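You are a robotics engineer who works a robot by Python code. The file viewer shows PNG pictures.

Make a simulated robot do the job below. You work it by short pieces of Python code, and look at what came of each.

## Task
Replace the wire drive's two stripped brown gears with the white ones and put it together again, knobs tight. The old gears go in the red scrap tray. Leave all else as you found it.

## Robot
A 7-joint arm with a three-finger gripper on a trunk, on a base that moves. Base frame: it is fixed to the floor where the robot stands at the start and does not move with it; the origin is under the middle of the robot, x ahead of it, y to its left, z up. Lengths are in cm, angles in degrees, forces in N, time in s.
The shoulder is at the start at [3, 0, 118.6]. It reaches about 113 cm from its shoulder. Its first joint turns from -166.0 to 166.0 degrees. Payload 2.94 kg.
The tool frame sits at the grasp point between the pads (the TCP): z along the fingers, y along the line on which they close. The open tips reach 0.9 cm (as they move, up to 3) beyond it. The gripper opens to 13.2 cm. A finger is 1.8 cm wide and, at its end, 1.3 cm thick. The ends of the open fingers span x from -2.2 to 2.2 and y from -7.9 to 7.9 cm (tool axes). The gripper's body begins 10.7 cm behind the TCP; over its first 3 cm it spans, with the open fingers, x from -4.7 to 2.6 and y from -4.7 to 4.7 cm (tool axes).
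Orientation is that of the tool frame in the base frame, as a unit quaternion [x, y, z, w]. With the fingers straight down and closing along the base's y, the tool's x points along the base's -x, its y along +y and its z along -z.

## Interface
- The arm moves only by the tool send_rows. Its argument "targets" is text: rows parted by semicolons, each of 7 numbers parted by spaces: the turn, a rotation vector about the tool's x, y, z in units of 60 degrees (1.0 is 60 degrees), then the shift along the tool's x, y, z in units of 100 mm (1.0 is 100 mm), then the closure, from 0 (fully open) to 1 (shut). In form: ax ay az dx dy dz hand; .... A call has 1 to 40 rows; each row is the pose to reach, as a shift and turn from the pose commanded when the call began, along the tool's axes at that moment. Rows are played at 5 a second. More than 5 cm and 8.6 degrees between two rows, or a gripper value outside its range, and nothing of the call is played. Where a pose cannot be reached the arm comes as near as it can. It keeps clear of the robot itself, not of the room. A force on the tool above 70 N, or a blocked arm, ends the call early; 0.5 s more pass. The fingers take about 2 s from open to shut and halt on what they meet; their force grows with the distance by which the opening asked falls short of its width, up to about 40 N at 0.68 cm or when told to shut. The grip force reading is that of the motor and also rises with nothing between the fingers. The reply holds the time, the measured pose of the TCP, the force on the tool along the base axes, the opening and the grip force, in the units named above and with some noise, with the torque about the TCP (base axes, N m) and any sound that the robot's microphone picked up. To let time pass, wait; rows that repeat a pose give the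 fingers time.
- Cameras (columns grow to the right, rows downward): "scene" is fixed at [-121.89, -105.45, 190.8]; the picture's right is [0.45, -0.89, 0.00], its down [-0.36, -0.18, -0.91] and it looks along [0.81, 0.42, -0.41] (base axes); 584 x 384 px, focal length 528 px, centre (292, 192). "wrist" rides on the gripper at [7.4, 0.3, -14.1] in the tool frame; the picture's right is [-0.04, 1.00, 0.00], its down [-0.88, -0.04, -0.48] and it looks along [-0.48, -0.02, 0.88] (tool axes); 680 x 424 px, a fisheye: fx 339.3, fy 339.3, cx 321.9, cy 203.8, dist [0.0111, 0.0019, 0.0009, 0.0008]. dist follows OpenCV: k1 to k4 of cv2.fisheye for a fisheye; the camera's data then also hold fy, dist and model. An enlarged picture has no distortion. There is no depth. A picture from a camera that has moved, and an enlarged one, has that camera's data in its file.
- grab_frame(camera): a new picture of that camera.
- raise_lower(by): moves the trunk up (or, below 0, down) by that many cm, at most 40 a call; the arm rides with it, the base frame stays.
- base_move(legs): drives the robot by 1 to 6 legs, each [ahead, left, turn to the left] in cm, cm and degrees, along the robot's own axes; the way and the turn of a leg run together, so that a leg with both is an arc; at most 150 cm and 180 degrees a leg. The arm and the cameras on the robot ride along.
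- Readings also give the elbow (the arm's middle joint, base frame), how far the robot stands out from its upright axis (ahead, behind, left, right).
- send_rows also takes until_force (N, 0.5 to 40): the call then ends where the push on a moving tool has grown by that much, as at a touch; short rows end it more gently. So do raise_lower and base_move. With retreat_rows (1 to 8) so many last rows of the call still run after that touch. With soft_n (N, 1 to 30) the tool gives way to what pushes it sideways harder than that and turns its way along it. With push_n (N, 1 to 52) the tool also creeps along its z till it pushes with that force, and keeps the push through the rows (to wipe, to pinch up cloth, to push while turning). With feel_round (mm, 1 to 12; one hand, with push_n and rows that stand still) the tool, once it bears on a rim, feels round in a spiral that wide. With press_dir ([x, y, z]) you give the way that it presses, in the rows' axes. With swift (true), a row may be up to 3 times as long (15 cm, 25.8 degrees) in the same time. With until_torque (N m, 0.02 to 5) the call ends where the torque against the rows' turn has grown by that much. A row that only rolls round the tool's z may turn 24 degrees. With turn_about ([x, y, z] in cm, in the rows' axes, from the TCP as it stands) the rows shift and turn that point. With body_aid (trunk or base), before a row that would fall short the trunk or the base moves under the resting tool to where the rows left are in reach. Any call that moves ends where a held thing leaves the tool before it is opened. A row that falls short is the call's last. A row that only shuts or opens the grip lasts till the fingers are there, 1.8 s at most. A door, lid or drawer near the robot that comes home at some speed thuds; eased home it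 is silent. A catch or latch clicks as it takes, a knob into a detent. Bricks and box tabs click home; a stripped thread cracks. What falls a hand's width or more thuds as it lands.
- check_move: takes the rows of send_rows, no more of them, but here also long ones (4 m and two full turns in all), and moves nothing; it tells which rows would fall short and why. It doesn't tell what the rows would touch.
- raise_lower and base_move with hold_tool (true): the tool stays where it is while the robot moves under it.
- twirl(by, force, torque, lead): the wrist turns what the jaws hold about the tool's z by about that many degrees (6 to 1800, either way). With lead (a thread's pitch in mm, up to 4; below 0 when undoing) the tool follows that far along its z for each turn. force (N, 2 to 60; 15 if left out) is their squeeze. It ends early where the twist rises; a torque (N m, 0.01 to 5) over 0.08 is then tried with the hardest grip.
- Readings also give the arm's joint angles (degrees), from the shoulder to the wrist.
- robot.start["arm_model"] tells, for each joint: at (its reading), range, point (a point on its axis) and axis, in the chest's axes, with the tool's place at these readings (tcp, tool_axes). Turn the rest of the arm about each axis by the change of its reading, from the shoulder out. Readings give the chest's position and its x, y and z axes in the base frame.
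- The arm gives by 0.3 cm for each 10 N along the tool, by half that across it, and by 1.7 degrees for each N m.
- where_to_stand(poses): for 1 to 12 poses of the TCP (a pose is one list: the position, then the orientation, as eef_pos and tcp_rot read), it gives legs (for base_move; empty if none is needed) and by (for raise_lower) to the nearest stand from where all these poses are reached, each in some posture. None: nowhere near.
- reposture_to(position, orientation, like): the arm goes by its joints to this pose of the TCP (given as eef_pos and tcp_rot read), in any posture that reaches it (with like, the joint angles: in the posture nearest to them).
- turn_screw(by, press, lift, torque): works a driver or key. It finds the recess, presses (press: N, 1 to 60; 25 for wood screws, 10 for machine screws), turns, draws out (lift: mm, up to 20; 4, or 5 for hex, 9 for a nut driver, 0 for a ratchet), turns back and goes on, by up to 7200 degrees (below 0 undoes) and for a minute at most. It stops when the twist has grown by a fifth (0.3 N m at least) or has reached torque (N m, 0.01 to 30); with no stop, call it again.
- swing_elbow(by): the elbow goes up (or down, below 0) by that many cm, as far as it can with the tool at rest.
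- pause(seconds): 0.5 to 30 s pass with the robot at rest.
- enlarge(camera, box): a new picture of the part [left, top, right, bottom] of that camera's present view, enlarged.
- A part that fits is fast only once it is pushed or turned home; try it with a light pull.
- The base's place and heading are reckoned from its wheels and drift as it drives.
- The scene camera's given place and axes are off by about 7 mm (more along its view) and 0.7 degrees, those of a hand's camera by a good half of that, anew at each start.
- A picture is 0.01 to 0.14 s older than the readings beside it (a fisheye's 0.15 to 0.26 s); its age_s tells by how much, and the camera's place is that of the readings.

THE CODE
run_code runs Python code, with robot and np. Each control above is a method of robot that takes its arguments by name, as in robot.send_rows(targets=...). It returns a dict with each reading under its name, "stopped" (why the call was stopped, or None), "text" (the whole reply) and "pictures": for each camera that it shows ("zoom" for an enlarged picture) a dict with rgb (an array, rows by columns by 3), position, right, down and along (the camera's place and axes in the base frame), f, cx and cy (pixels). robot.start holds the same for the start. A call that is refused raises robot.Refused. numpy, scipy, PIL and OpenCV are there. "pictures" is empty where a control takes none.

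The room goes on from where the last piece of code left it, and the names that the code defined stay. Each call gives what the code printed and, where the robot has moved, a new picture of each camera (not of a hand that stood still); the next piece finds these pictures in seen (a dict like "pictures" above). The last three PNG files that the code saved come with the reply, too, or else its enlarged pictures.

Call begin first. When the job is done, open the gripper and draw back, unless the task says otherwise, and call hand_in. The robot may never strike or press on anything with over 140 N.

Request:
begin()

```text
The code runs in /workdir/runs/start0.
time_s: 0.0
eef_pos: [22.95, -44.25, 120.72]
tcp_rot: [0.0, 1.0, 0.0, -0.001]
force: [0.5, -0.3, -0.4]
torque: [0.0, -0.02, -0.02]
grip_width: 13.2
finger_force: 0.0
joint angles: [65.9, -2.2, 17.8, 99.6, 0.0, 64.8, -65.9]
elbow: [6.63, -8.32, 161.41]
trunk travel left (down, up): [-25.0, 29.0]
robot x, y, heading: [-0.26, -0.2, -0.2]
stands out: [28.7, 27.0, 27.0, 53.1]
chest position: [0.26, -0.09, 118.5]
chest axes: [[1.0, 0.0, -0.0017], [0.0, 1.0, 0.0018], [0.0017, -0.0018, 1.0]]
at 0 s; pictures: scene, wrist
```

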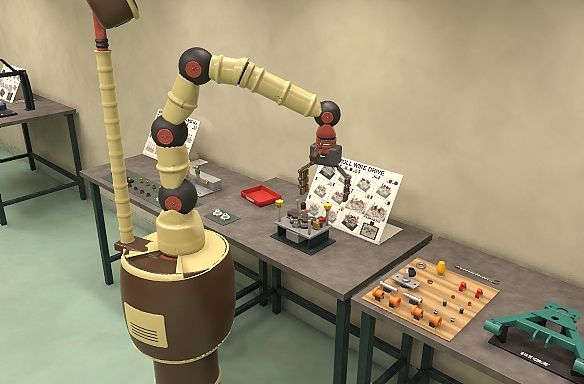

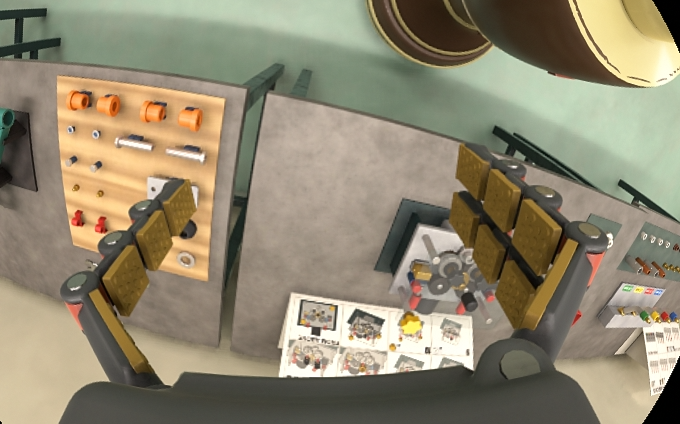

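```python
print(robot.start.keys())
print(robot.start["arm_model"])
print(robot.start["text"])
from PIL import Image
def save(p,name):
    Image.fromarray(np.asarray(p['rgb']).astype(np.uint8)).save(name)
r=robot.enlarge(camera="scene",box=[300,150,410,250]); save(r['pictures']['zoom'],'a.png')
print(r['text'])
r=robot.enlarge(camera="scene",box=[260,185,350,260]); save(r['pictures']['zoom'],'b.png')
r=robot.enlarge(camera="scene",box=[190,165,300,240]); save(r['pictures']['zoom'],'c.png')
```

```text
dict_keys(['stopped', 'text', 'time_s', 'eef_pos', 'tcp_rot', 'force', 'torque', 'grip_width', 'finger_force', 'joint angles', 'elbow', 'trunk travel left (down, up)', 'robot x, y, heading', 'stands out', 'chest position', 'chest axes', 'pictures', 'arm_model'])
{'at': [65.87, -2.23, 17.76, 99.57, 0.02, 64.84, -65.88], 'range': [[-164.0, 164.0], [-84.0, 118.0], [-26.0, 95.0], [2.0, 147.0], [-164.0, 164.0], [-115.0, 115.0], [-172.0, 172.0]], 'point': [[2.83, 0.18, -17.69], [2.8, 0.21, 0.11], [2.4, 1.04, 22.45], [6.45, -8.04, 42.91], [12.07, -20.57, 41.1], [22.48, -43.79, 29.25], [22.5, -43.81, 22.25]], 'axis': [[0.0017, -0.0018, -1.0], [0.9126, 0.4088, 0.0008], [0.9126, 0.4088, 0.0008], [0.9126, 0.4088, 0.0008], [0.3709, -0.8272, -0.4221], [0.9127, 0.4087, 0.0011], [0.0024, -0.0026, -1.0]], 'slides': [False, False, False, False, False, False, False], 'tcp': [22.54, -43.86, 2.45], 'tool_axes': [[-1.0, -0.0001, -0.0024], [-0.0001, 1.0, -0.0026], [0.0024, -0.0026, -1.0]]}
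time_s: 0.0
eef_pos: [22.95, -44.25, 120.72]
tcp_rot: [0.0, 1.0, 0.0, -0.001]
force: [0.5, -0.3, -0.4]
torque: [0.0, -0.02, -0.02]
grip_width: 13.2
finger_force: 0.0
joint angles: [65.9, -2.2, 17.8, 99.6, 0.0, 64.8, -65.9]
elbow: [6.63, -8.32, 161.41]
trunk travel left (down, up): [-25.0, 29.0]
robot x, y, heading: [-0.26, -0.2, -0.2]
stands out: [28.7, 27.0, 27.0, 53.1]
chest position: [0.26, -0.09, 118.5]
chest axes: [[1.0, 0.0, -0.0017], [0.0, 1.0, 0.0018], [0.0017, -0.0018, 1.0]]
3.84 times; it has an f, cx and cy of its own
at 0 s; pictures: a.png, b.png, c.png
```

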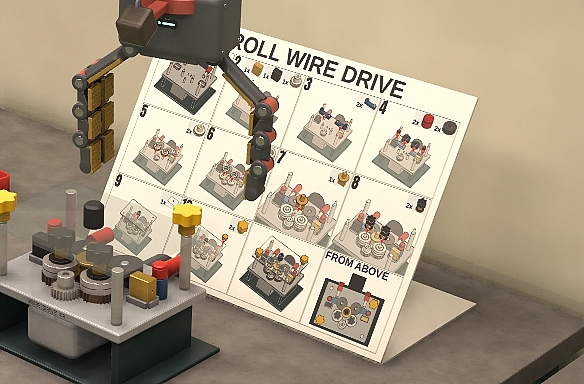

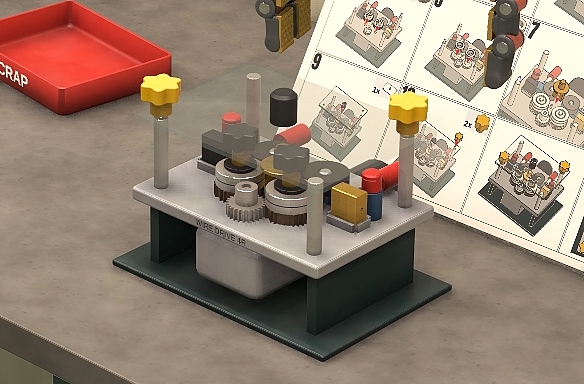

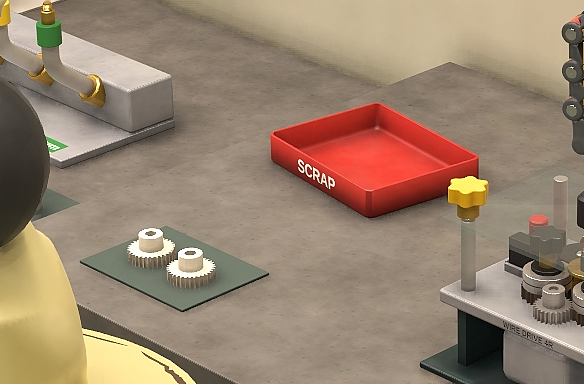

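```python
import cv2, json
from scipy.spatial.transform import Rotation as R
print({k:(v if k!='rgb' else v.shape) for k,v in robot.start['pictures']['wrist'].items()})
print({k:(v if k!='rgb' else v.shape) for k,v in robot.start['pictures']['scene'].items()})
def ray(p,u,v):
    if p.get('dist') is not None and 'fish' in str(p.get('model','')):
        K=np.array([[p['f'],0,p['cx']],[0,p.get('fy',p['f']),p['cy']],[0,0,1.]])
        xy=cv2.fisheye.undistortPoints(np.array([[[u,v]]],float),K,np.array(p['dist'],float))[0,0]
    else:
        xy=np.array([(u-p['cx'])/p['f'],(v-p['cy'])/p.get('fy',p['f'])])
    d=xy[0]*np.array(p['right'])+xy[1]*np.array(p['down'])+np.array(p['along'])
    return np.array(p['position'],float),d/np.linalg.norm(d)
def proj(p,X):
    X=np.atleast_2d(np.array(X,float))-np.array(p['position'])
    c=np.stack([X@np.array(p['right']),X@np.array(p['down']),X@np.array(p['along'])],1)
    if p.get('dist') is not None and 'fish' in str(p.get('model','')):
        K=np.array([[p['f'],0,p['cx']],[0,p.get('fy',p['f']),p['cy']],[0,0,1.]])
        uv=cv2.fisheye.projectPoints(c[None],np.zeros(3),np.zeros(3),K,np.array(p['dist'],float))[0][0]
    else:
        uv=np.stack([p['cx']+p['f']*c[:,0]/c[:,2],p['cy']+p.get('fy',p['f'])*c[:,1]/c[:,2]],1)
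    return uv
def onz(p,u,v,z):
    o,d=ray(p,u,v); return o+d*(z-o[2])/d[2]
def tri(*obs):
    A=np.zeros((3,3));b=np.zeros(3);rs=[]
    for p,u,v in obs:
        o,d=ray(p,u,v);M=np.eye(3)-np.outer(d,d);A+=M;b+=M@o;rs.append((o,M))
    X=np.linalg.solve(A,b)
    return X.round(2),[round(float(np.linalg.norm(M@(X-o))),2) for o,M in rs]
S0=robot.start['pictures']['scene'];W0=robot.start['pictures']['wrist']
print(tri((S0,327,206),(W0,410,323)))
print(tri((S0,347,298),(W0,266,95)))
print(tri((S0,310,255),(W0,403,198)))
```

```text
{'position': array([ 15.62, -43.98, 134.68]), 'right': array([ 4.290e-02,  9.991e-01, -5.000e-04]), 'down': array([ 0.8793, -0.0375,  0.4747]), 'along': array([ 0.4743, -0.0208, -0.8801]), 'f': 339.3, 'cx': 321.9, 'cy': 203.8, 'fy': 339.3, 'dist': array([0.0111, 0.0019, 0.0009, 0.0008]), 'model': 'fisheye', 'age_s': 0.228, 'rgb': (424, 680, 3)}
{'position': array([-121.89, -105.45,  190.8 ]), 'right': array([ 0.4545, -0.8908,  0.    ]), 'down': array([-0.3615, -0.1844, -0.9139]), 'along': array([ 0.8141,  0.4154, -0.4058]), 'f': 527.5, 'cx': 292.0, 'cy': 192.0, 'age_s': 0.076, 'rgb': (384, 584, 3)}
(array([ 55.6 , -31.45,  99.74]), [0.71, 0.71])
(array([ 24.25, -52.88,  81.78]), [0.31, 0.31])
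(array([ 42.41, -30.43,  83.41]), [0.74, 0.74])
at 0 s; pictures: none, as the robot has not moved
```

```python
LAST={'r':robot.start}
def st(r=None):
    r=r or LAST['r']
    return np.array(r['eef_pos'],float),R.from_quat(r['tcp_rot'])
def brief(r):
    print('t',r['time_s'],'pos',r['eef_pos'],'rot',r['tcp_rot'],'F',r['force'],'T',r['torque'],'w',r['grip_width'],'ff',r['finger_force'],'stop',r['stopped'])
    for l in r['text'].split('\n'):
        k=l.split(':')[0]
        if k not in ('time_s','eef_pos','tcp_rot','force','torque','grip_width','finger_force','joint angles','elbow','trunk travel left (down, up)','robot x, y, heading','stands out','chest position','chest axes'): print('   >',l)
G={'h':0.0}
def rows_str(rows): return '; '.join(' '.join('%.5f'%x for x in r) for r in rows)
def send(rows,quiet=False,**kw):
    r=robot.send_rows(targets=rows_str(rows),**kw); LAST['r']=r; G['h']=rows[-1][6]
    if not quiet: brief(r)
    return r
def rel_rows(dp,drv,h=None,step=3.0,astep=7.0,hold=0):
    # dp cm in tool axes, drv rotation vector in deg, tool axes
    dp=np.array(dp,float);drv=np.array(drv,float)
    h=G['h'] if h is None else h
    n=max(1,int(np.ceil(np.linalg.norm(dp)/step)),int(np.ceil(np.linalg.norm(drv)/astep)))
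    rows=[list(drv*(i+1)/n/60)+list(dp*(i+1)/n/10)+[h] for i in range(n)]
    return rows+[rows[-1]]*hold
def goto(pos=None,rot=None,h=None,step=3.0,astep=7.0,hold=0,quiet=False,**kw):
    p,Rm=st()
    pos=p if pos is None else np.array(pos,float)
    rot=Rm if rot is None else rot
    dp=Rm.inv().apply(pos-p); drv=np.degrees((Rm.inv()*rot).as_rotvec())
    rows=rel_rows(dp,drv,h,step,astep,hold)
    assert len(rows)<=40,len(rows)
    return send(rows,quiet=quiet,**kw)
DOWN=R.from_quat([0,1,0,0])
def ori(yaw=0,pitch=0,roll=0):
    # yaw about base z; pitch>0: fingers point ahead (away from camera side)
    return R.from_euler('z',yaw,degrees=True)*R.from_euler('y',-pitch,degrees=True)*R.from_euler('x',roll,degrees=True)*DOWN
def grab(c='wrist'):
    return robot.grab_frame(camera=c)['pictures'][c]
def zoom(c,box,name=None,flip=False):
    p=robot.enlarge(camera=c,box=[int(x) for x in box])['pictures']['zoom']
    if name:
        a=np.asarray(p['rgb']).astype(np.uint8)
        Image.fromarray(a[::-1,::-1] if flip else a).save(name)
    return p
r=goto([42,-26,124],ori())
print(r['joint angles'])
```

```text
t 2.3 pos [42.12, -25.79, 124.04] rot [0.0, 1.0, -0.001, -0.003] F [1.0, -0.2, -0.1] T [-0.01, 0.02, 0.04] w 13.2 ff 0.1 stop None
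   > joints allow a turn about the tool's z of: [200.0, -140.0]
[33.5, -4.9, 16.3, 99.6, -0.2, 69.1, -33.4]
at 2 s; pictures: scene, wrist
```

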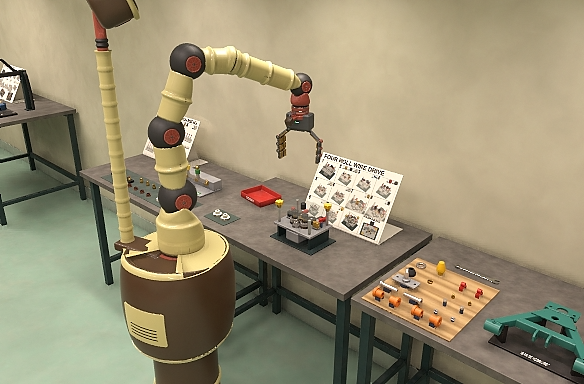

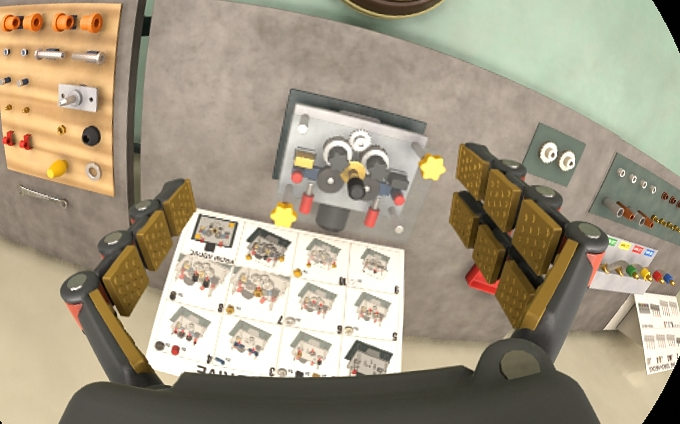

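```python
W1=seen['wrist']
Z1=zoom('wrist',[255,80,455,240],'a.png',True)
Z2=zoom('wrist',[150,205,290,385],'b.png',True)
Z3=zoom('wrist',[275,220,415,385],'c.png',True)
print(Z1['rgb'].shape,Z2['rgb'].shape,{k:v for k,v in Z1.items() if k!='rgb'})
```

```text
(680, 680, 3) (680, 680, 3) {'position': array([ 34.94, -25.53, 138.24]), 'right': array([ 0.0429,  0.9991, -0.0031]), 'down': array([ 0.8821, -0.0365,  0.4696]), 'along': array([ 0.4691, -0.0228, -0.8829]), 'f': 1059.9, 'cx': 221.0, 'cy': 493.5, 'age_s': 0.228}
at 2 s; pictures: a.png, b.png, c.png
```

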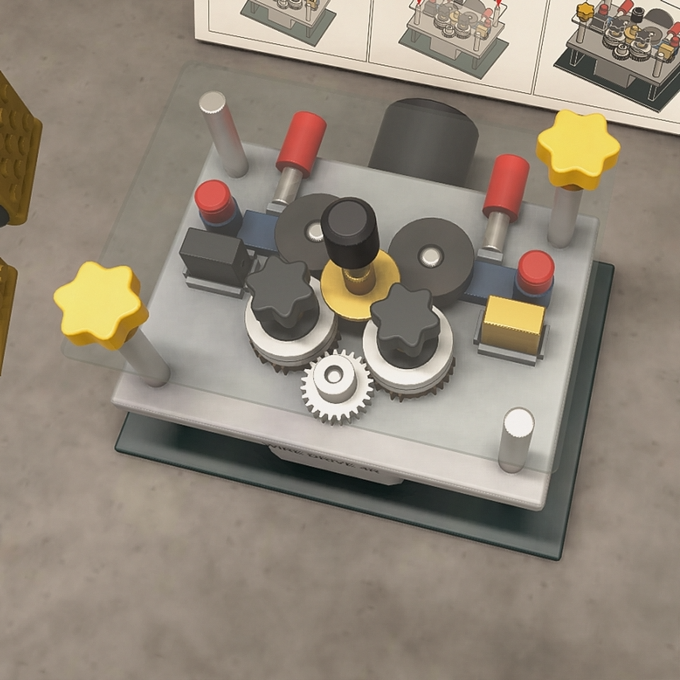

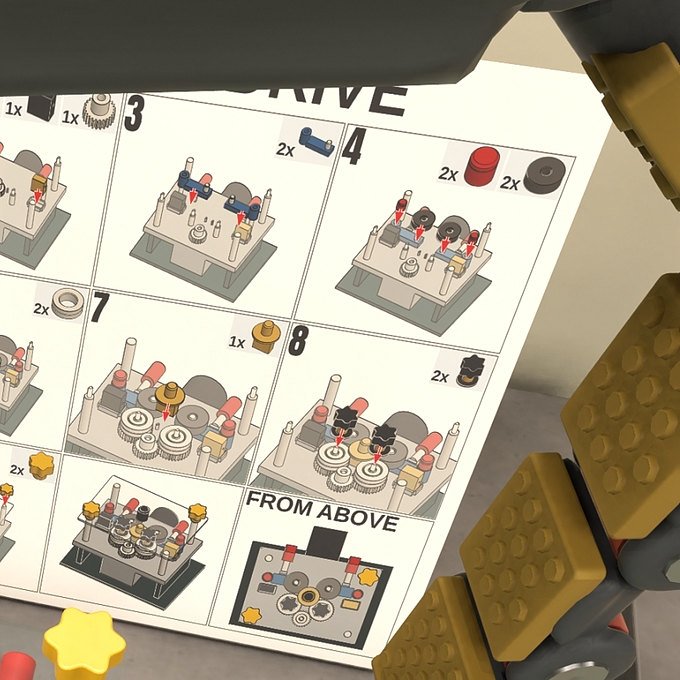

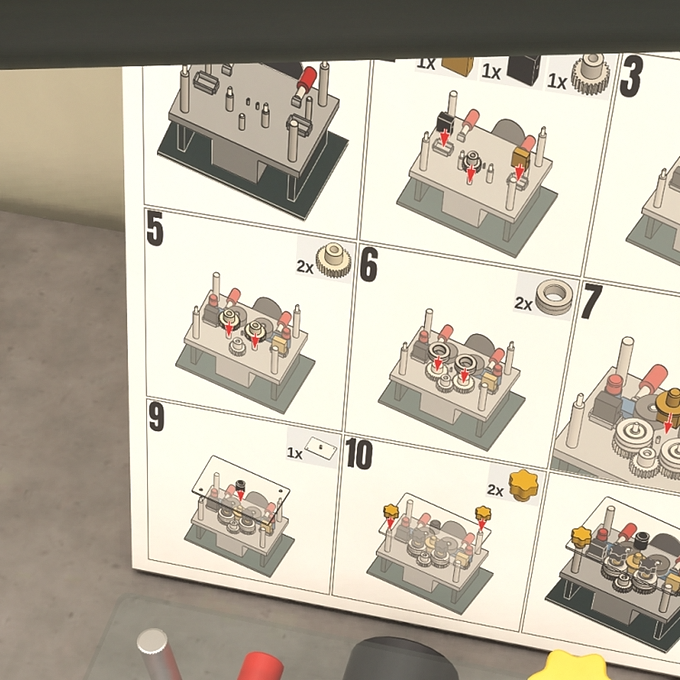

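```python
S1=seen['scene']
def fl(p,u,v):
    h,w=p['rgb'].shape[:2]; return (p,w-1-u,h-1-v)
print('knob R',tri((S1,327,205),fl(Z1,577,146),(W0,410,323)))
print('knob L',tri((S1,279,201),fl(Z1,98,298)))
print('board br',tri((S1,378,244),(W1,186,208)))
print('board bl',tri((W0,473,314),(W1,404,249)))
r=goto([48,-27,122],ori(-8,22))
```

```text
knob R (array([ 56.61, -31.29,  99.56]), [0.93, 0.57, 0.57])
knob L (array([ 50.99, -11.76,  99.4 ]), [0.47, 0.47])
board br (array([ 62.37, -51.83,  84.6 ]), [1.09, 1.09])
board bl (array([ 75.33, -10.48,  82.8 ]), [0.26, 0.26])
t 4.3 pos [47.71, -27.11, 122.09] rot [0.071, 0.978, -0.013, 0.194] F [-0.3, -0.3, -0.6] T [-0.01, -0.02, 0.01] w 13.2 ff 0.1 stop None
   > joints allow a turn about the tool's z of: [210.0, -130.0]
at 4 s; pictures: scene, wrist
```

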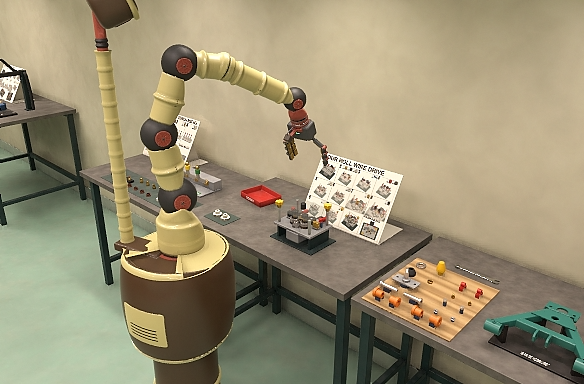

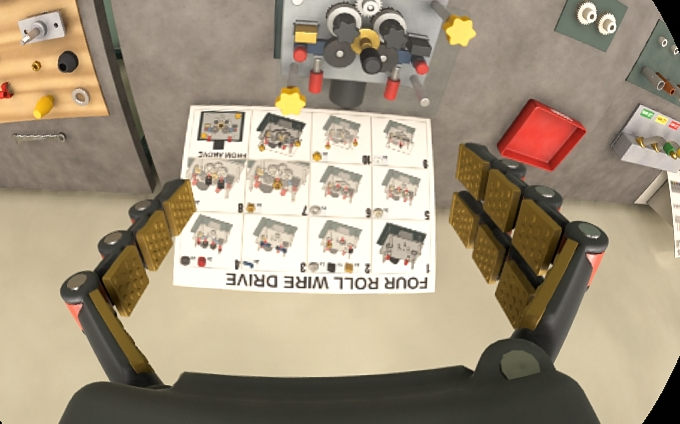

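```python
W2=seen['wrist']
zoom('wrist',[308,158,438,288],'a.png',True)
zoom('wrist',[180,150,312,282],'b.png',True)
zoom('wrist',[305,100,435,230],'c.png',True)
```

```text
at 4 s; pictures: a.png, b.png, c.png
```

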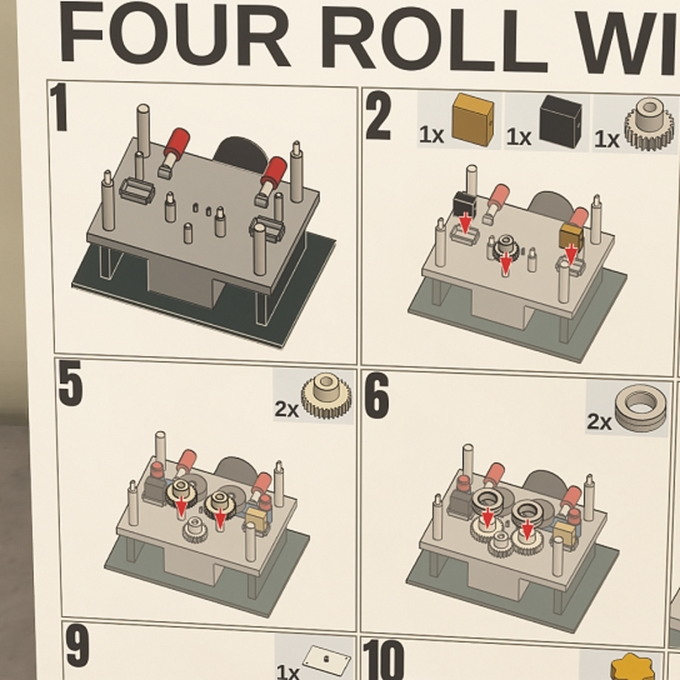

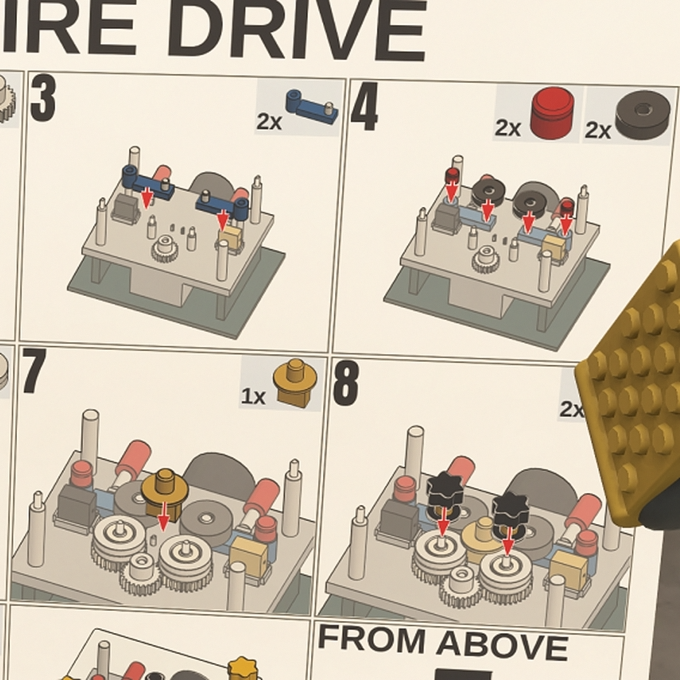

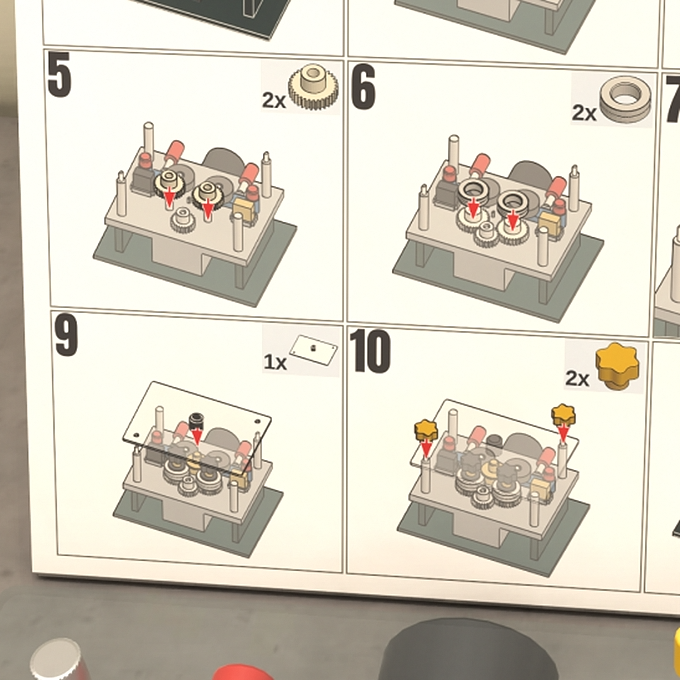

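```python
zoom('wrist',[242,150,312,220],'a.png',True)
zoom('wrist',[183,150,253,220],'b.png',True)
zoom('wrist',[188,98,262,172],'c.png',True)
```

```text
at 4 s; pictures: a.png, b.png, c.png
```

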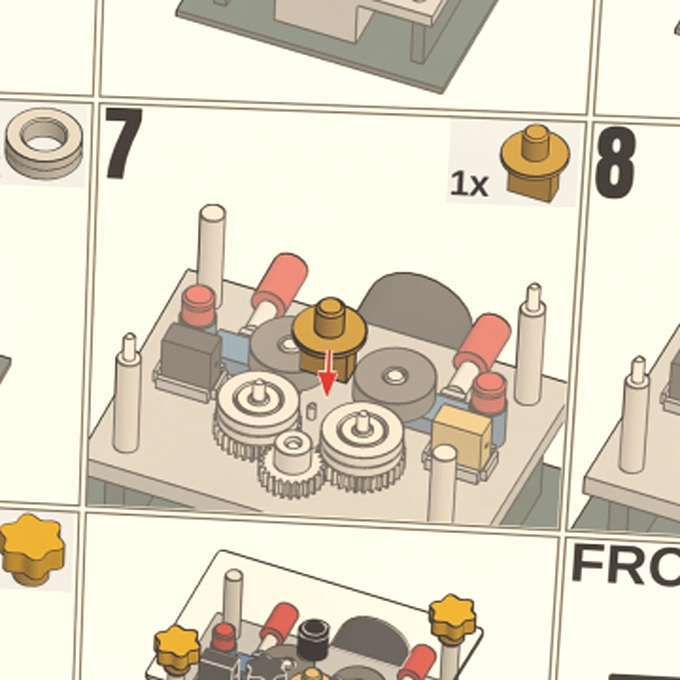

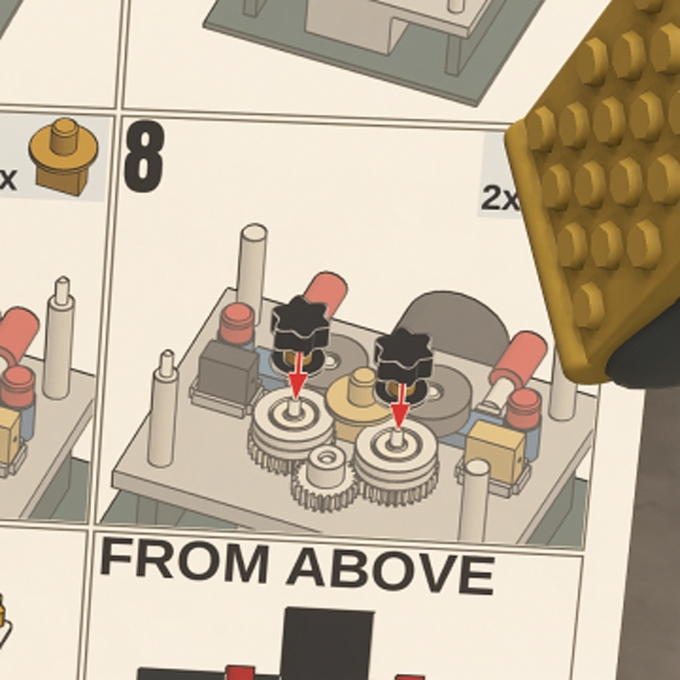

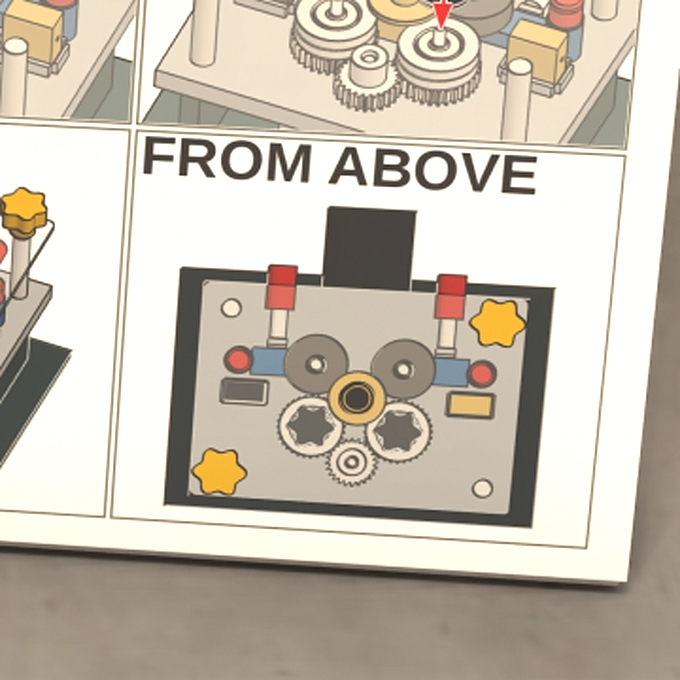

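```python
for i in range(4):
    r=robot.grab_frame(camera='wrist');p=r['pictures']['wrist'];print(p['position'],p['along'],p['right'],r.get('eef_pos'),r.get('tcp_rot'))
print(r['text'])
for i in range(3):
    r=robot.pause(seconds=0.5);print(r['eef_pos'],r['tcp_rot'],r['force'],r['torque'],r['chest position'],r['robot x, y, heading'])
import os;print(os.cpu_count(),cv2.__version__)
```

```text
[ 35.77 -25.19 132.32] [ 0.7637 -0.1285 -0.6327] [0.1825 0.983  0.0206] None None
[ 35.77 -25.19 132.32] [ 0.7637 -0.1285 -0.6327] [0.1825 0.983  0.0206] None None
[ 35.77 -25.19 132.32] [ 0.7637 -0.1285 -0.6327] [0.1825 0.983  0.0206] None None
[ 35.77 -25.19 132.32] [ 0.7637 -0.1285 -0.6327] [0.1825 0.983  0.0206] None None
taken
[47.73, -27.12, 122.07] [0.069, 0.978, -0.011, 0.195] [-0.3, -0.8, 0.2] [0.01, 0.03, 0.0] [0.34, -0.15, 118.55] [-0.26, -0.2, -0.2]
[47.73, -27.12, 122.07] [0.069, 0.978, -0.011, 0.195] [0.4, -0.4, -0.9] [0.0, 0.02, 0.0] [0.34, -0.15, 118.55] [-0.26, -0.2, -0.2]
[47.73, -27.12, 122.07] [0.069, 0.978, -0.011, 0.195] [0.5, -0.2, -0.1] [-0.03, 0.01, 0.02] [0.34, -0.15, 118.55] [-0.26, -0.2, -0.2]
2 4.12.0
at 6 s; pictures: scene, wrist
```

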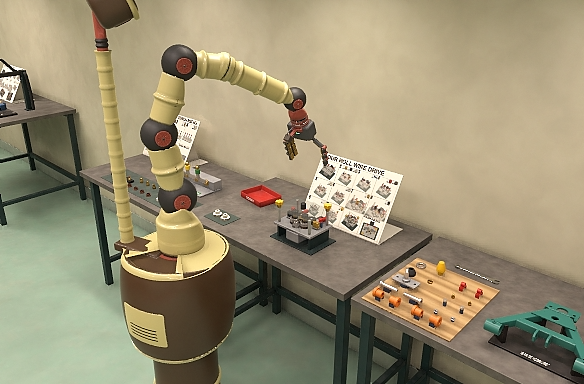

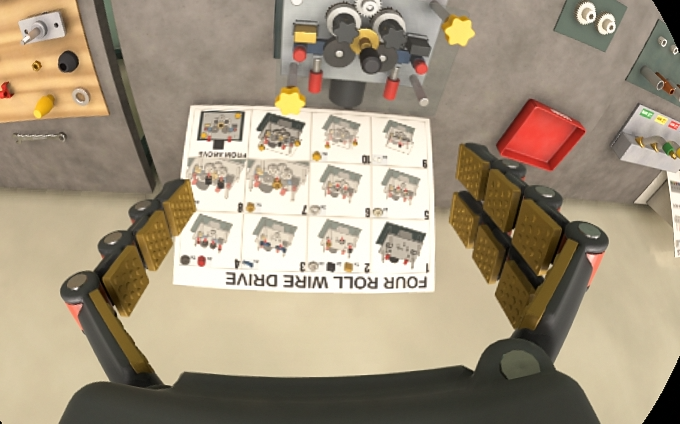

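```python
import pickle
SH=[]
def boxat(p,X,half):
    u,v=proj(p,X)[0]
    l=int(np.clip(u-half,0,680-2*half));t=int(np.clip(v-half,0,424-2*half))
    return [l,t,l+2*half,t+2*half]
def shot(X=None,half=110,name=None,flip=False):
    r=robot.pause(seconds=0.5);LAST['r']=r
    p=grab()
    z=zoom('wrist',boxat(p,X,half),name,flip) if X is not None else None
    d=dict(full=p,zoom=z,pos=np.array(r['eef_pos']),rot=np.array(r['tcp_rot']),j=r['joint angles'],chest=r['chest position'],w=r['grip_width'])
    SH.append(d);return d
C=np.array([53.5,-21.5,94])
for i,(yaw,pitch,pos) in enumerate([(-12,0,[53,-21.5,113]),(30,0,[53,-21.5,113]),(75,0,[53,-21.5,113]),(110,0,[53,-21.5,113])]):
    goto(pos,ori(yaw,pitch),quiet=True)
    d=shot(C,125,'s%d.png'%i);print(d['pos'],d['j'],d['chest'])
```

```text
[ 53.11 -21.64 112.92] [23.5, 7.4, 20.6, 94.4, 0.2, 57.4, -12.0] [0.5, -0.11, 118.48]
[ 52.93 -21.38 113.22] [23.3, 6.8, 20.8, 94.6, -0.1, 57.7, -53.1] [0.41, -0.09, 118.57]
[ 52.94 -21.5  113.  ] [23.4, 6.8, 21.0, 94.5, 0.0, 57.5, -98.5] [0.41, -0.1, 118.56]
[ 53.04 -21.59 112.97] [23.5, 6.8, 21.2, 94.4, 0.2, 57.3, -133.7] [0.41, -0.1, 118.57]
at 15 s; pictures: scene, wrist, s1.png, s2.png, s3.png
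```

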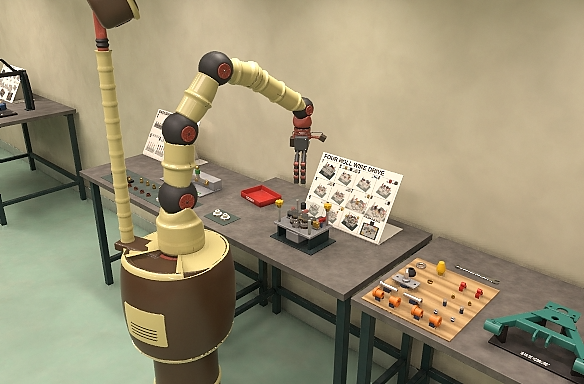

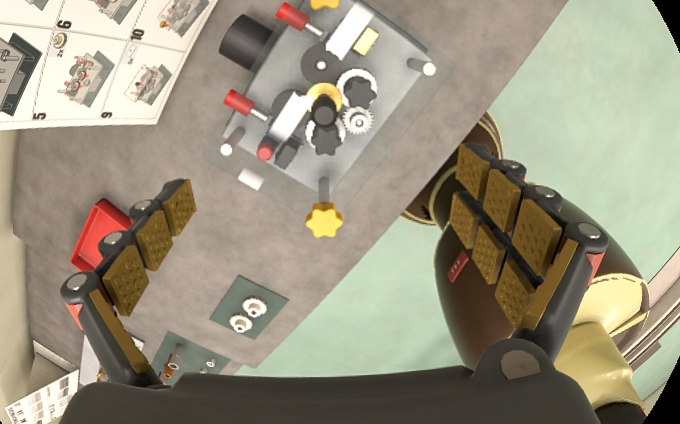

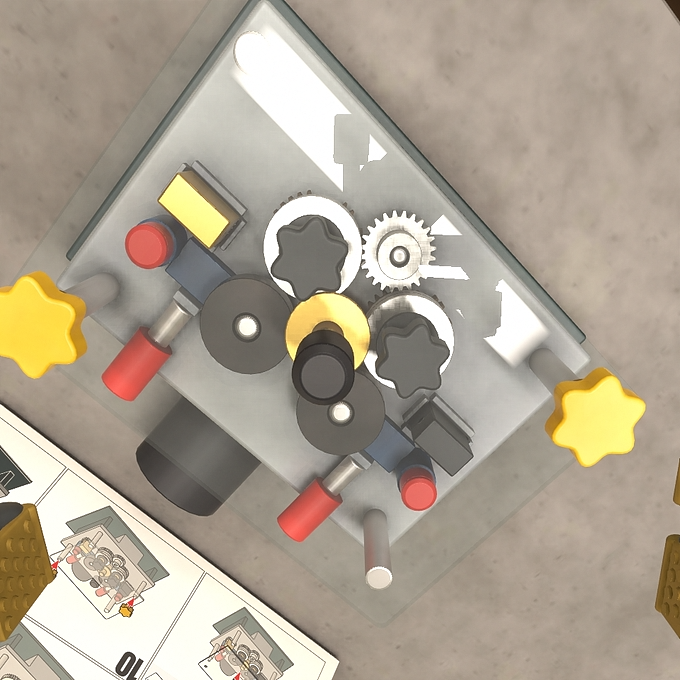

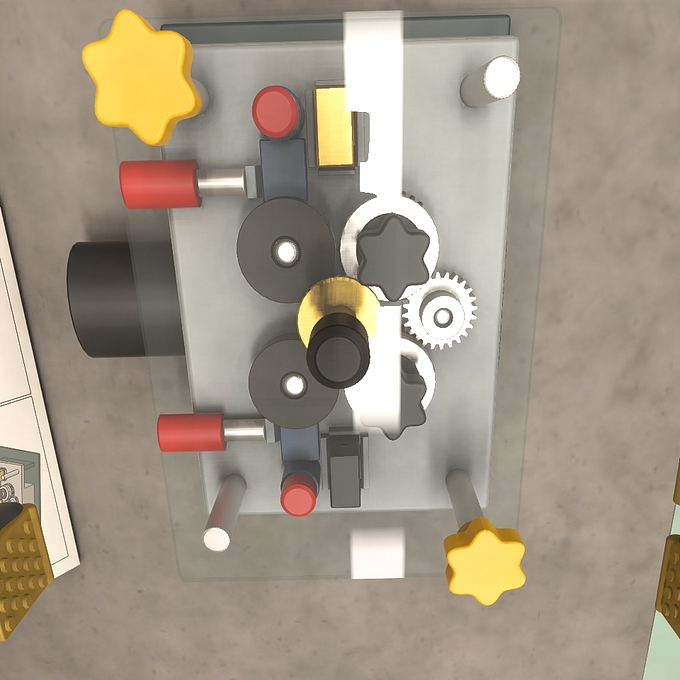

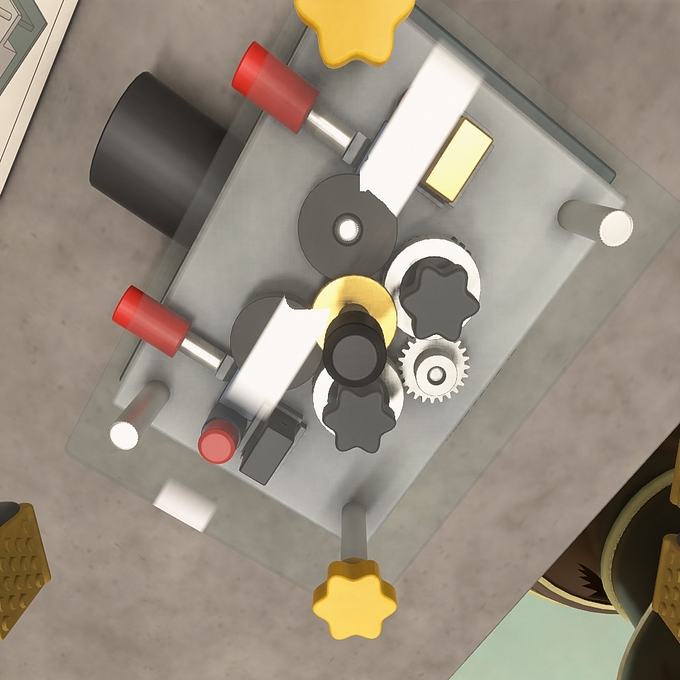

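```python
L=[(40,15,[50,-24,114]),(-12,25,[47,-20,111]),(-12,-12,[55,-22,116]),(-55,0,[54,-23,114]),(-100,0,[53,-24,114]),(-145,0,[51,-23,116]),(-190,0,[51,-21,116]),(-100,25,[52,-18,113]),(-50,25,[48,-17,112]),(-12,10,[48,-5,112]),(-12,0,[55,5,110])]
for i,(yaw,pitch,pos) in enumerate(L):
    goto(pos,ori(yaw,pitch),quiet=True)
    X=C if i<9 else (C if i==9 else [55,8,83])
    d=shot(X,125,'s%d.png'%(i+4));print(d['pos'],d['j'],d['chest'])
Image.open('s5.png').save('a.png');Image.open('s11.png').save('b.png');Image.open('s14.png').save('c.png')
pickle.dump(SH,open('SH.pkl','wb'))
```

```text
[ 49.98 -23.84 113.92] [34.4, 1.6, 22.3, 100.1, 18.3, 53.2, -85.1] [0.47, -0.2, 118.49]
[ 47.05 -19.95 110.9 ] [28.5, -12.4, 26.0, 120.5, 18.5, 22.8, -32.4] [0.35, -0.01, 118.58]
[ 54.97 -22.17 115.96] [22.3, 19.1, 11.5, 85.2, -2.0, 75.7, -9.4] [0.65, -0.13, 118.41]
[ 54.1  -23.   114.17] [24.4, 10.7, 15.5, 94.4, -0.1, 59.1, 30.9] [0.42, -0.02, 118.61]
[ 52.85 -24.03 113.85] [25.8, 9.8, 16.2, 95.3, 0.0, 58.4, 74.1] [0.42, -0.03, 118.6]
[ 50.91 -22.94 116.16] [25.8, 6.1, 16.0, 97.5, 0.3, 60.1, 119.0] [0.39, -0.02, 118.61]
[ 51.08 -21.04 115.86] [23.8, 5.0, 16.6, 98.5, 0.2, 59.5, 166.0] [0.39, 0.0, 118.61]
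[ 52.02 -17.98 113.14] [7.6, 5.9, 19.4, 102.0, -30.2, 57.8, 110.1] [0.41, -0.02, 118.54]
[ 48.01 -17.05 111.9 ] [12.7, -8.5, 21.1, 121.4, -31.5, 29.2, 62.7] [0.37, 0.05, 119.05]
[ 48.    -4.82 112.21] [5.8, -4.8, 15.0, 120.6, -0.9, 39.1, 6.6] [0.22, 0.14, 119.01]
[ 55.27   5.08 109.8 ] [-5.4, 10.7, 13.5, 104.7, -0.2, 51.0, 17.8] [0.58, 0.21, 119.0]
at 45 s; pictures: scene, wrist, a.png, b.png, c.png
```

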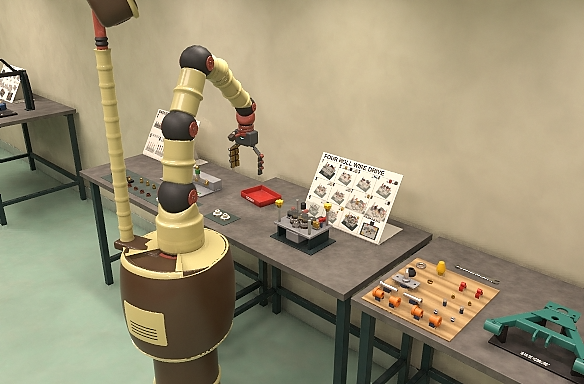

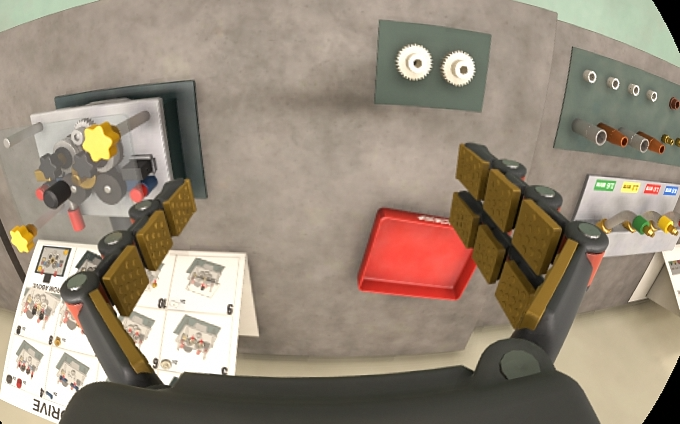

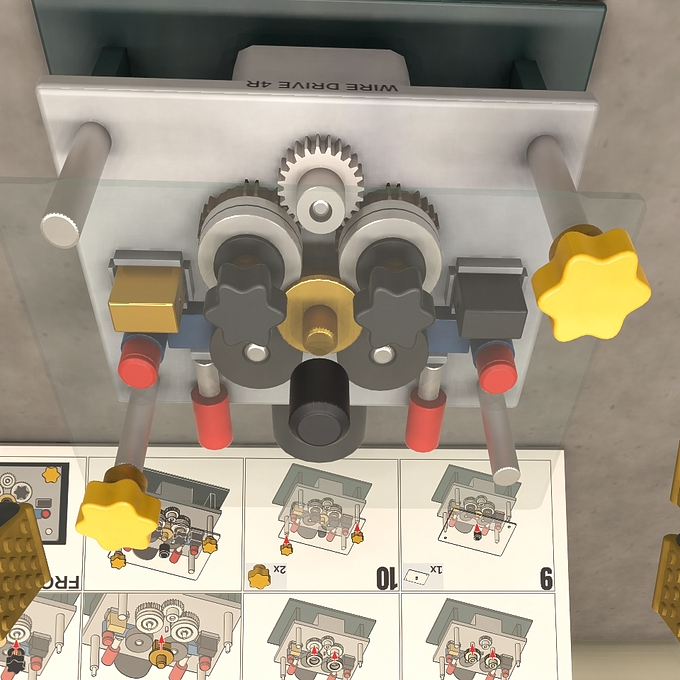

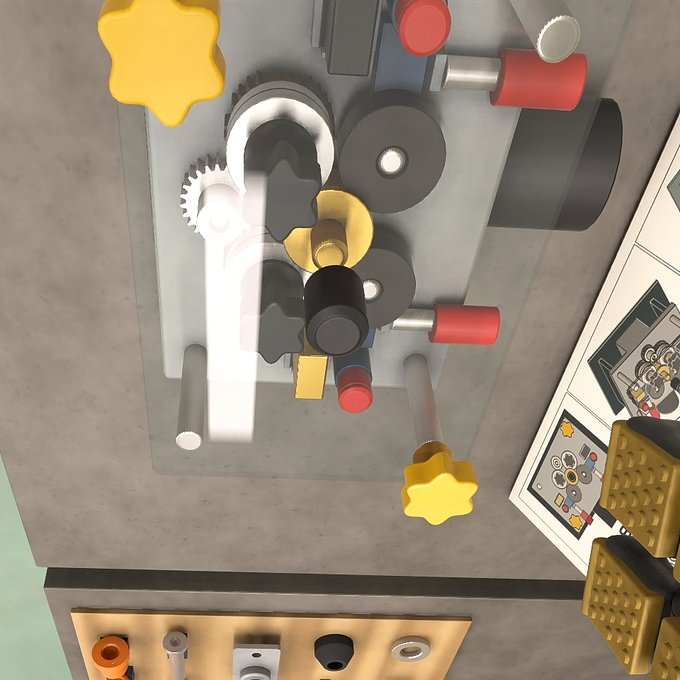

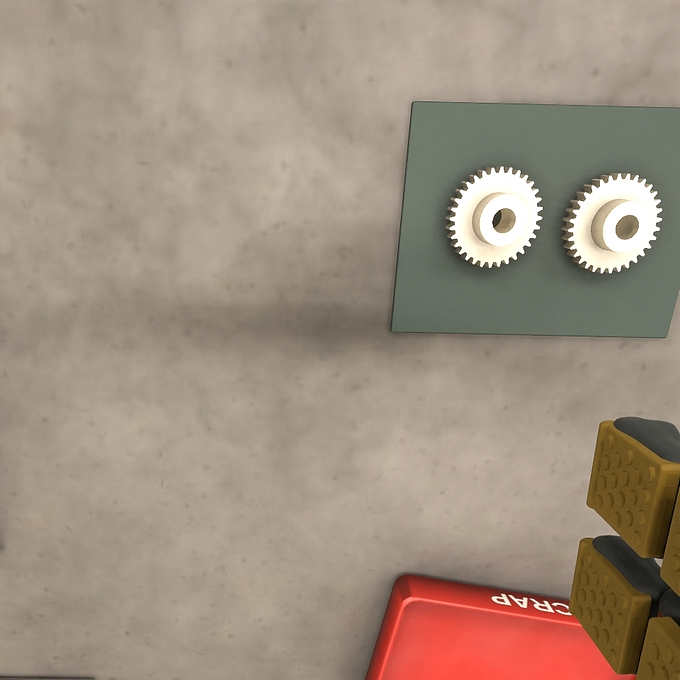

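```python
from scipy.optimize import least_squares
from scipy.sparse import lil_matrix
def camR(p):
    M=np.stack([p['right'],p['down'],p['along']],1).astype(float)
    U,_,Vt=np.linalg.svd(M);return U@Vt
def normxy(p,uv):
    uv=np.asarray(uv,float).reshape(-1,2)
    if p.get('dist') is not None and 'fish' in str(p.get('model','')):
        K=np.array([[p['f'],0,p['cx']],[0,p.get('fy',p['f']),p['cy']],[0,0,1.]])
        return cv2.fisheye.undistortPoints(uv[None],K,np.array(p['dist'],float))[0]
    return (uv-[p['cx'],p['cy']])/p['f']
def bearing(p,uv):
    xy=normxy(p,uv);b=np.c_[xy,np.ones(len(xy))];return b/np.linalg.norm(b,axis=1)[:,None]
# mask of gripper in full picture
gm=np.ones((424,680),np.uint8)
cv2.fillPoly(gm,[np.array([[50,424],[50,270],[170,168],[205,175],[205,230],[150,310],[175,365],[465,355],[490,320],[440,230],[450,135],[530,150],[620,220],[600,330],[620,424]])],0)
gm[:, 640:]=0
sift=cv2.SIFT_create(nfeatures=2500,contrastThreshold=0.012)
FE=[]
for d in SH:
    B=[];D=[]
    for key in ('full','zoom'):
        p=d[key];g=cv2.cvtColor(np.asarray(p['rgb']).astype(np.uint8),cv2.COLOR_RGB2GRAY)
        k,de=sift.detectAndCompute(g,None)
        uv=np.array([x.pt for x in k])-0.25
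        b=bearing(p,uv)
        uvf=proj(d['full'],np.array(p['position'])+(camR(p)@b.T).T*10).round().astype(int)
        ok=(uvf[:,0]>=0)&(uvf[:,0]<680)&(uvf[:,1]>=0)&(uvf[:,1]<424)
        ok[ok]=gm[uvf[ok,1],uvf[ok,0]]>0
        B.append(b[ok]);D.append(de[ok])
    FE.append((B,D))
print([(len(f[0][0]),len(f[0][1])) for f in FE])
print(SH[0]['zoom']['along'],SH[0]['full']['along'],SH[0]['zoom']['f'],SH[0]['zoom']['cx'],SH[0]['zoom']['cy'])
bf=cv2.BFMatcher()
M=[]
for i in range(len(SH)):
  for j in range(i+1,len(SH)):
    for k in (0,1):
        m=bf.knnMatch(FE[i][1][k],FE[j][1][k],k=2)
        m=[(a.queryIdx,a.trainIdx) for a,b in m if a.distance<0.7*b.distance]
        if not m: continue
        m=np.array(m)
        bi=FE[i][0][k][m[:,0]];bj=FE[j][0][k][m[:,1]]
        di=bi@camR(SH[i]['full']).T;dj=bj@camR(SH[j]['full']).T
        t=np.array(SH[j]['full']['position'])-np.array(SH[i]['full']['position'])
        n=np.cross(di,dj);nn=np.linalg.norm(n,axis=1)
        dist=np.abs(n@t)/nn
        s=np.einsum('ij,ij->i',np.cross(t,dj),n)/nn**2
        ok=(dist<1.2)&(s>12)&(s<80)&(nn>0.05)
        for a,b in m[ok]: M.append((i,k,a,j,k,b))
print(len(M))
```

```text
[(1191, 936), (1255, 1000), (1128, 871), (954, 706), (1487, 908), (1530, 1253), (1246, 733), (1286, 896), (1049, 750), (1015, 744), (867, 761), (1199, 760), (1455, 1081), (861, 817), (858, 586)]
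[ 0.4621 -0.1146 -0.8794] [ 0.4621 -0.1146 -0.8794] 771.4 336.6 562.0
12124
at 45 s; pictures: none, as the robot has not moved
```

```python
Mi=np.array([m[0] for m in M]);Mj=np.array([m[3] for m in M]);Mk=np.array([m[1] for m in M])
Bi=np.array([FE[m[0]][0][m[1]][m[2]] for m in M]);Bj=np.array([FE[m[3]][0][m[4]][m[5]] for m in M])
R0=np.array([camR(d['full']) for d in SH]);P0=np.array([d['full']['position'] for d in SH],float)
N=len(SH)
wt=np.where(Mk==1,700.,339.)
def poses(x,per):
    dR=R.from_rotvec(x[:3]).as_matrix()
    Rs=R0@dR;Ps=P0+R0@x[3:6]
    if per:
        e=x[6:].reshape(N,6);Rs=R.from_rotvec(e[:,:3]).as_matrix()@Rs;Ps=Ps+e[:,3:]
    return Rs,Ps
def res(x,per,sel):
    Rs,Ps=poses(x,per)
    di=np.einsum('nij,nj->ni',Rs[Mi[sel]],Bi[sel]);dj=np.einsum('nij,nj->ni',Rs[Mj[sel]],Bj[sel])
    t=Ps[Mj[sel]]-Ps[Mi[sel]]
    e=np.einsum('ij,ij->i',np.cross(di,dj),t)/np.sqrt((np.cross(t,di)**2).sum(1)+(np.cross(t,dj)**2).sum(1))*wt[sel]
    return e
sel=np.ones(len(M),bool)
s=least_squares(res,np.zeros(6),args=(False,sel),loss='cauchy',f_scale=1.0,x_scale=[.01]*3+[.3]*3)
e=res(s.x,False,sel);print(np.degrees(s.x[:3]),s.x[3:],np.median(abs(e)),np.median(abs(res(np.zeros(6),False,sel))))
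sel=abs(e)<3
def res2(x):
    e=res(x,True,sel);e=np.sign(e)*np.sqrt(np.log1p((e/0.4)**2))*0.5
    pr=(x[6:].reshape(N,6)/([np.radians(0.08)]*3+[0.04]*3)).ravel()
    return np.r_[e,pr]
s2=least_squares(res2,np.r_[s.x,np.zeros(6*N)],x_scale=np.tile([.01]*3+[.3]*3,N+1))
print(np.degrees(s2.x[:3]),s2.x[3:6],np.median(abs(res(s2.x,True,sel))))
E=s2.x[6:].reshape(N,6).copy();E[:,:3]=np.degrees(E[:,:3]);np.set_printoptions(suppress=True,linewidth=160);print(E.round(3))
```

```text
[ 0.09912228  0.29418806 -0.23374425] [-0.12903145 -0.02795435  0.42189626] 0.517606341187618 0.6039896514052457
[ 0.10479339  0.25591695 -0.18957392] [-0.12674709  0.01257402  0.4888267 ] 0.1874136748711765
[[-0.014 -0.044  0.039  0.048 -0.022  0.006]
 [-0.015 -0.009 -0.075  0.003 -0.055 -0.055]
 [ 0.083  0.007 -0.05  -0.001 -0.028 -0.01 ]
 [ 0.02   0.028  0.028  0.001  0.076 -0.052]
 [ 0.006 -0.018 -0.071 -0.009 -0.003 -0.007]
 [-0.039 -0.054  0.051  0.015 -0.004  0.007]
 [-0.055  0.045  0.001 -0.062  0.036  0.141]
 [ 0.027  0.021  0.016  0.011  0.027 -0.005]
 [-0.016 -0.049 -0.09   0.027 -0.035  0.017]
 [-0.027  0.021 -0.113 -0.055 -0.023 -0.057]
 [-0.013 -0.006 -0.119  0.003 -0.006  0.022]
 [ 0.055 -0.08   0.123  0.024  0.015  0.009]
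 [ 0.039  0.143  0.15  -0.018  0.039 -0.045]
 [-0.085 -0.044  0.069  0.039 -0.013  0.023]
 [-0.032  0.075  0.051 -0.026 -0.005  0.007]]
at 45 s; pictures: none, as the robot has not moved
```

```python
CAL=s2.x[:6].copy()
def fix(p,e=None):
    if p.get('fixed'): return p
    q=dict(p);Rc=camR(p);P=np.array(p['position'],float)+Rc@CAL[3:6];Rc=Rc@R.from_rotvec(CAL[:3]).as_matrix()
    if e is not None:
        Rc=R.from_rotvec(e[:3]).as_matrix()@Rc;P=P+e[3:]
    q.update(position=P,right=Rc[:,0],down=Rc[:,1],along=Rc[:,2],fixed=True);return q
EE=s2.x[6:].reshape(N,6)
ZZ=[fix(d['zoom'],EE[i]) for i,d in enumerate(SH)];FF=[fix(d['full'],EE[i]) for i,d in enumerate(SH)]
obs={
'pinion':[(1,399,256),(2,443,316),(3,436,375),(5,320,209)],
'axR':[(1,246,327),(2,286,252),(3,347,229),(5,256,352)],
'axL':[(1,341,412),(2,294,385),(5,383,353),(11,391,160)],
'cover':[(1,324,378),(2,338,358),(3,354,357),(5,320,423),(11,337,331)],
'bkR':[(1,309,255),(2,393,257),(3,439,298),(5,244,314)],
'bkL':[(1,412,361),(3,361,420),(5,395,316)],
'ykL':[(1,598,420),(2,486,568),(3,355,608),(5,594,296),(11,162,58)],
'ykR':[(1,32,326),(2,138,76),(5,117,519),(11,438,500)],
'postFR':[(2,501,76),(3,616,228),(5,59,229),(11,189,440)],
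'postBL':[(1,377,577),(2,217,539),(3,124,435),(5,506,475),(11,558,38)],
'capR':[(1,147,245),(2,275,110),(5,137,370)],
'capL':[(1,419,492),(2,298,499),(3,216,444),(5,497,375)],
}
PT={}
for k,v in obs.items():
    X,e=tri(*[(ZZ[i],a,b) for i,a,b in v]);PT[k]=X;print(k,X,e)
d=PT['axL']-PT['axR'];print(np.degrees(np.arctan2(-d[0],d[1])),np.linalg.norm(d))
d=PT['capL']-PT['capR'];print(np.degrees(np.arctan2(-d[0],d[1])),np.linalg.norm(d))
```

```text
pinion [ 49.23 -21.31  93.59] [0.03, 0.04, 0.01, 0.02]
axR [ 54.63 -25.61  93.61] [0.03, 0.03, 0.02, 0.02]
axL [ 56.06 -20.41  93.58] [0.01, 0.01, 0.03, 0.02]
cover [ 53.35 -22.42 100.21] [0.1, 0.03, 0.03, 0.06, 0.05]
bkR [ 50.65 -24.57  96.61] [0.11, 0.04, 0.13, 0.1]
bkL [ 52.07 -19.32  96.74] [0.05, 0.08, 0.06]
ykL [ 50.24 -13.12 100.44] [0.04, 0.04, 0.02, 0.06, 0.04]
ykR [ 56.35 -31.85 100.3 ] [0.04, 0.08, 0.18, 0.16]
postFR [ 45.84 -28.86  97.4 ] [0.01, 0.02, 0.03, 0.02]
postBL [ 60.81 -16.1   97.39] [0.06, 0.05, 0.03, 0.05, 0.02]
capR [ 53.29 -30.22  94.94] [0.03, 0.04, 0.01]
capL [ 57.41 -15.8   94.79] [0.02, 0.03, 0.04, 0.01]
-15.376251248826188 5.393125253505614
-15.945395900922849 14.997776501868534
at 45 s; pictures: none, as the robot has not moved
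```

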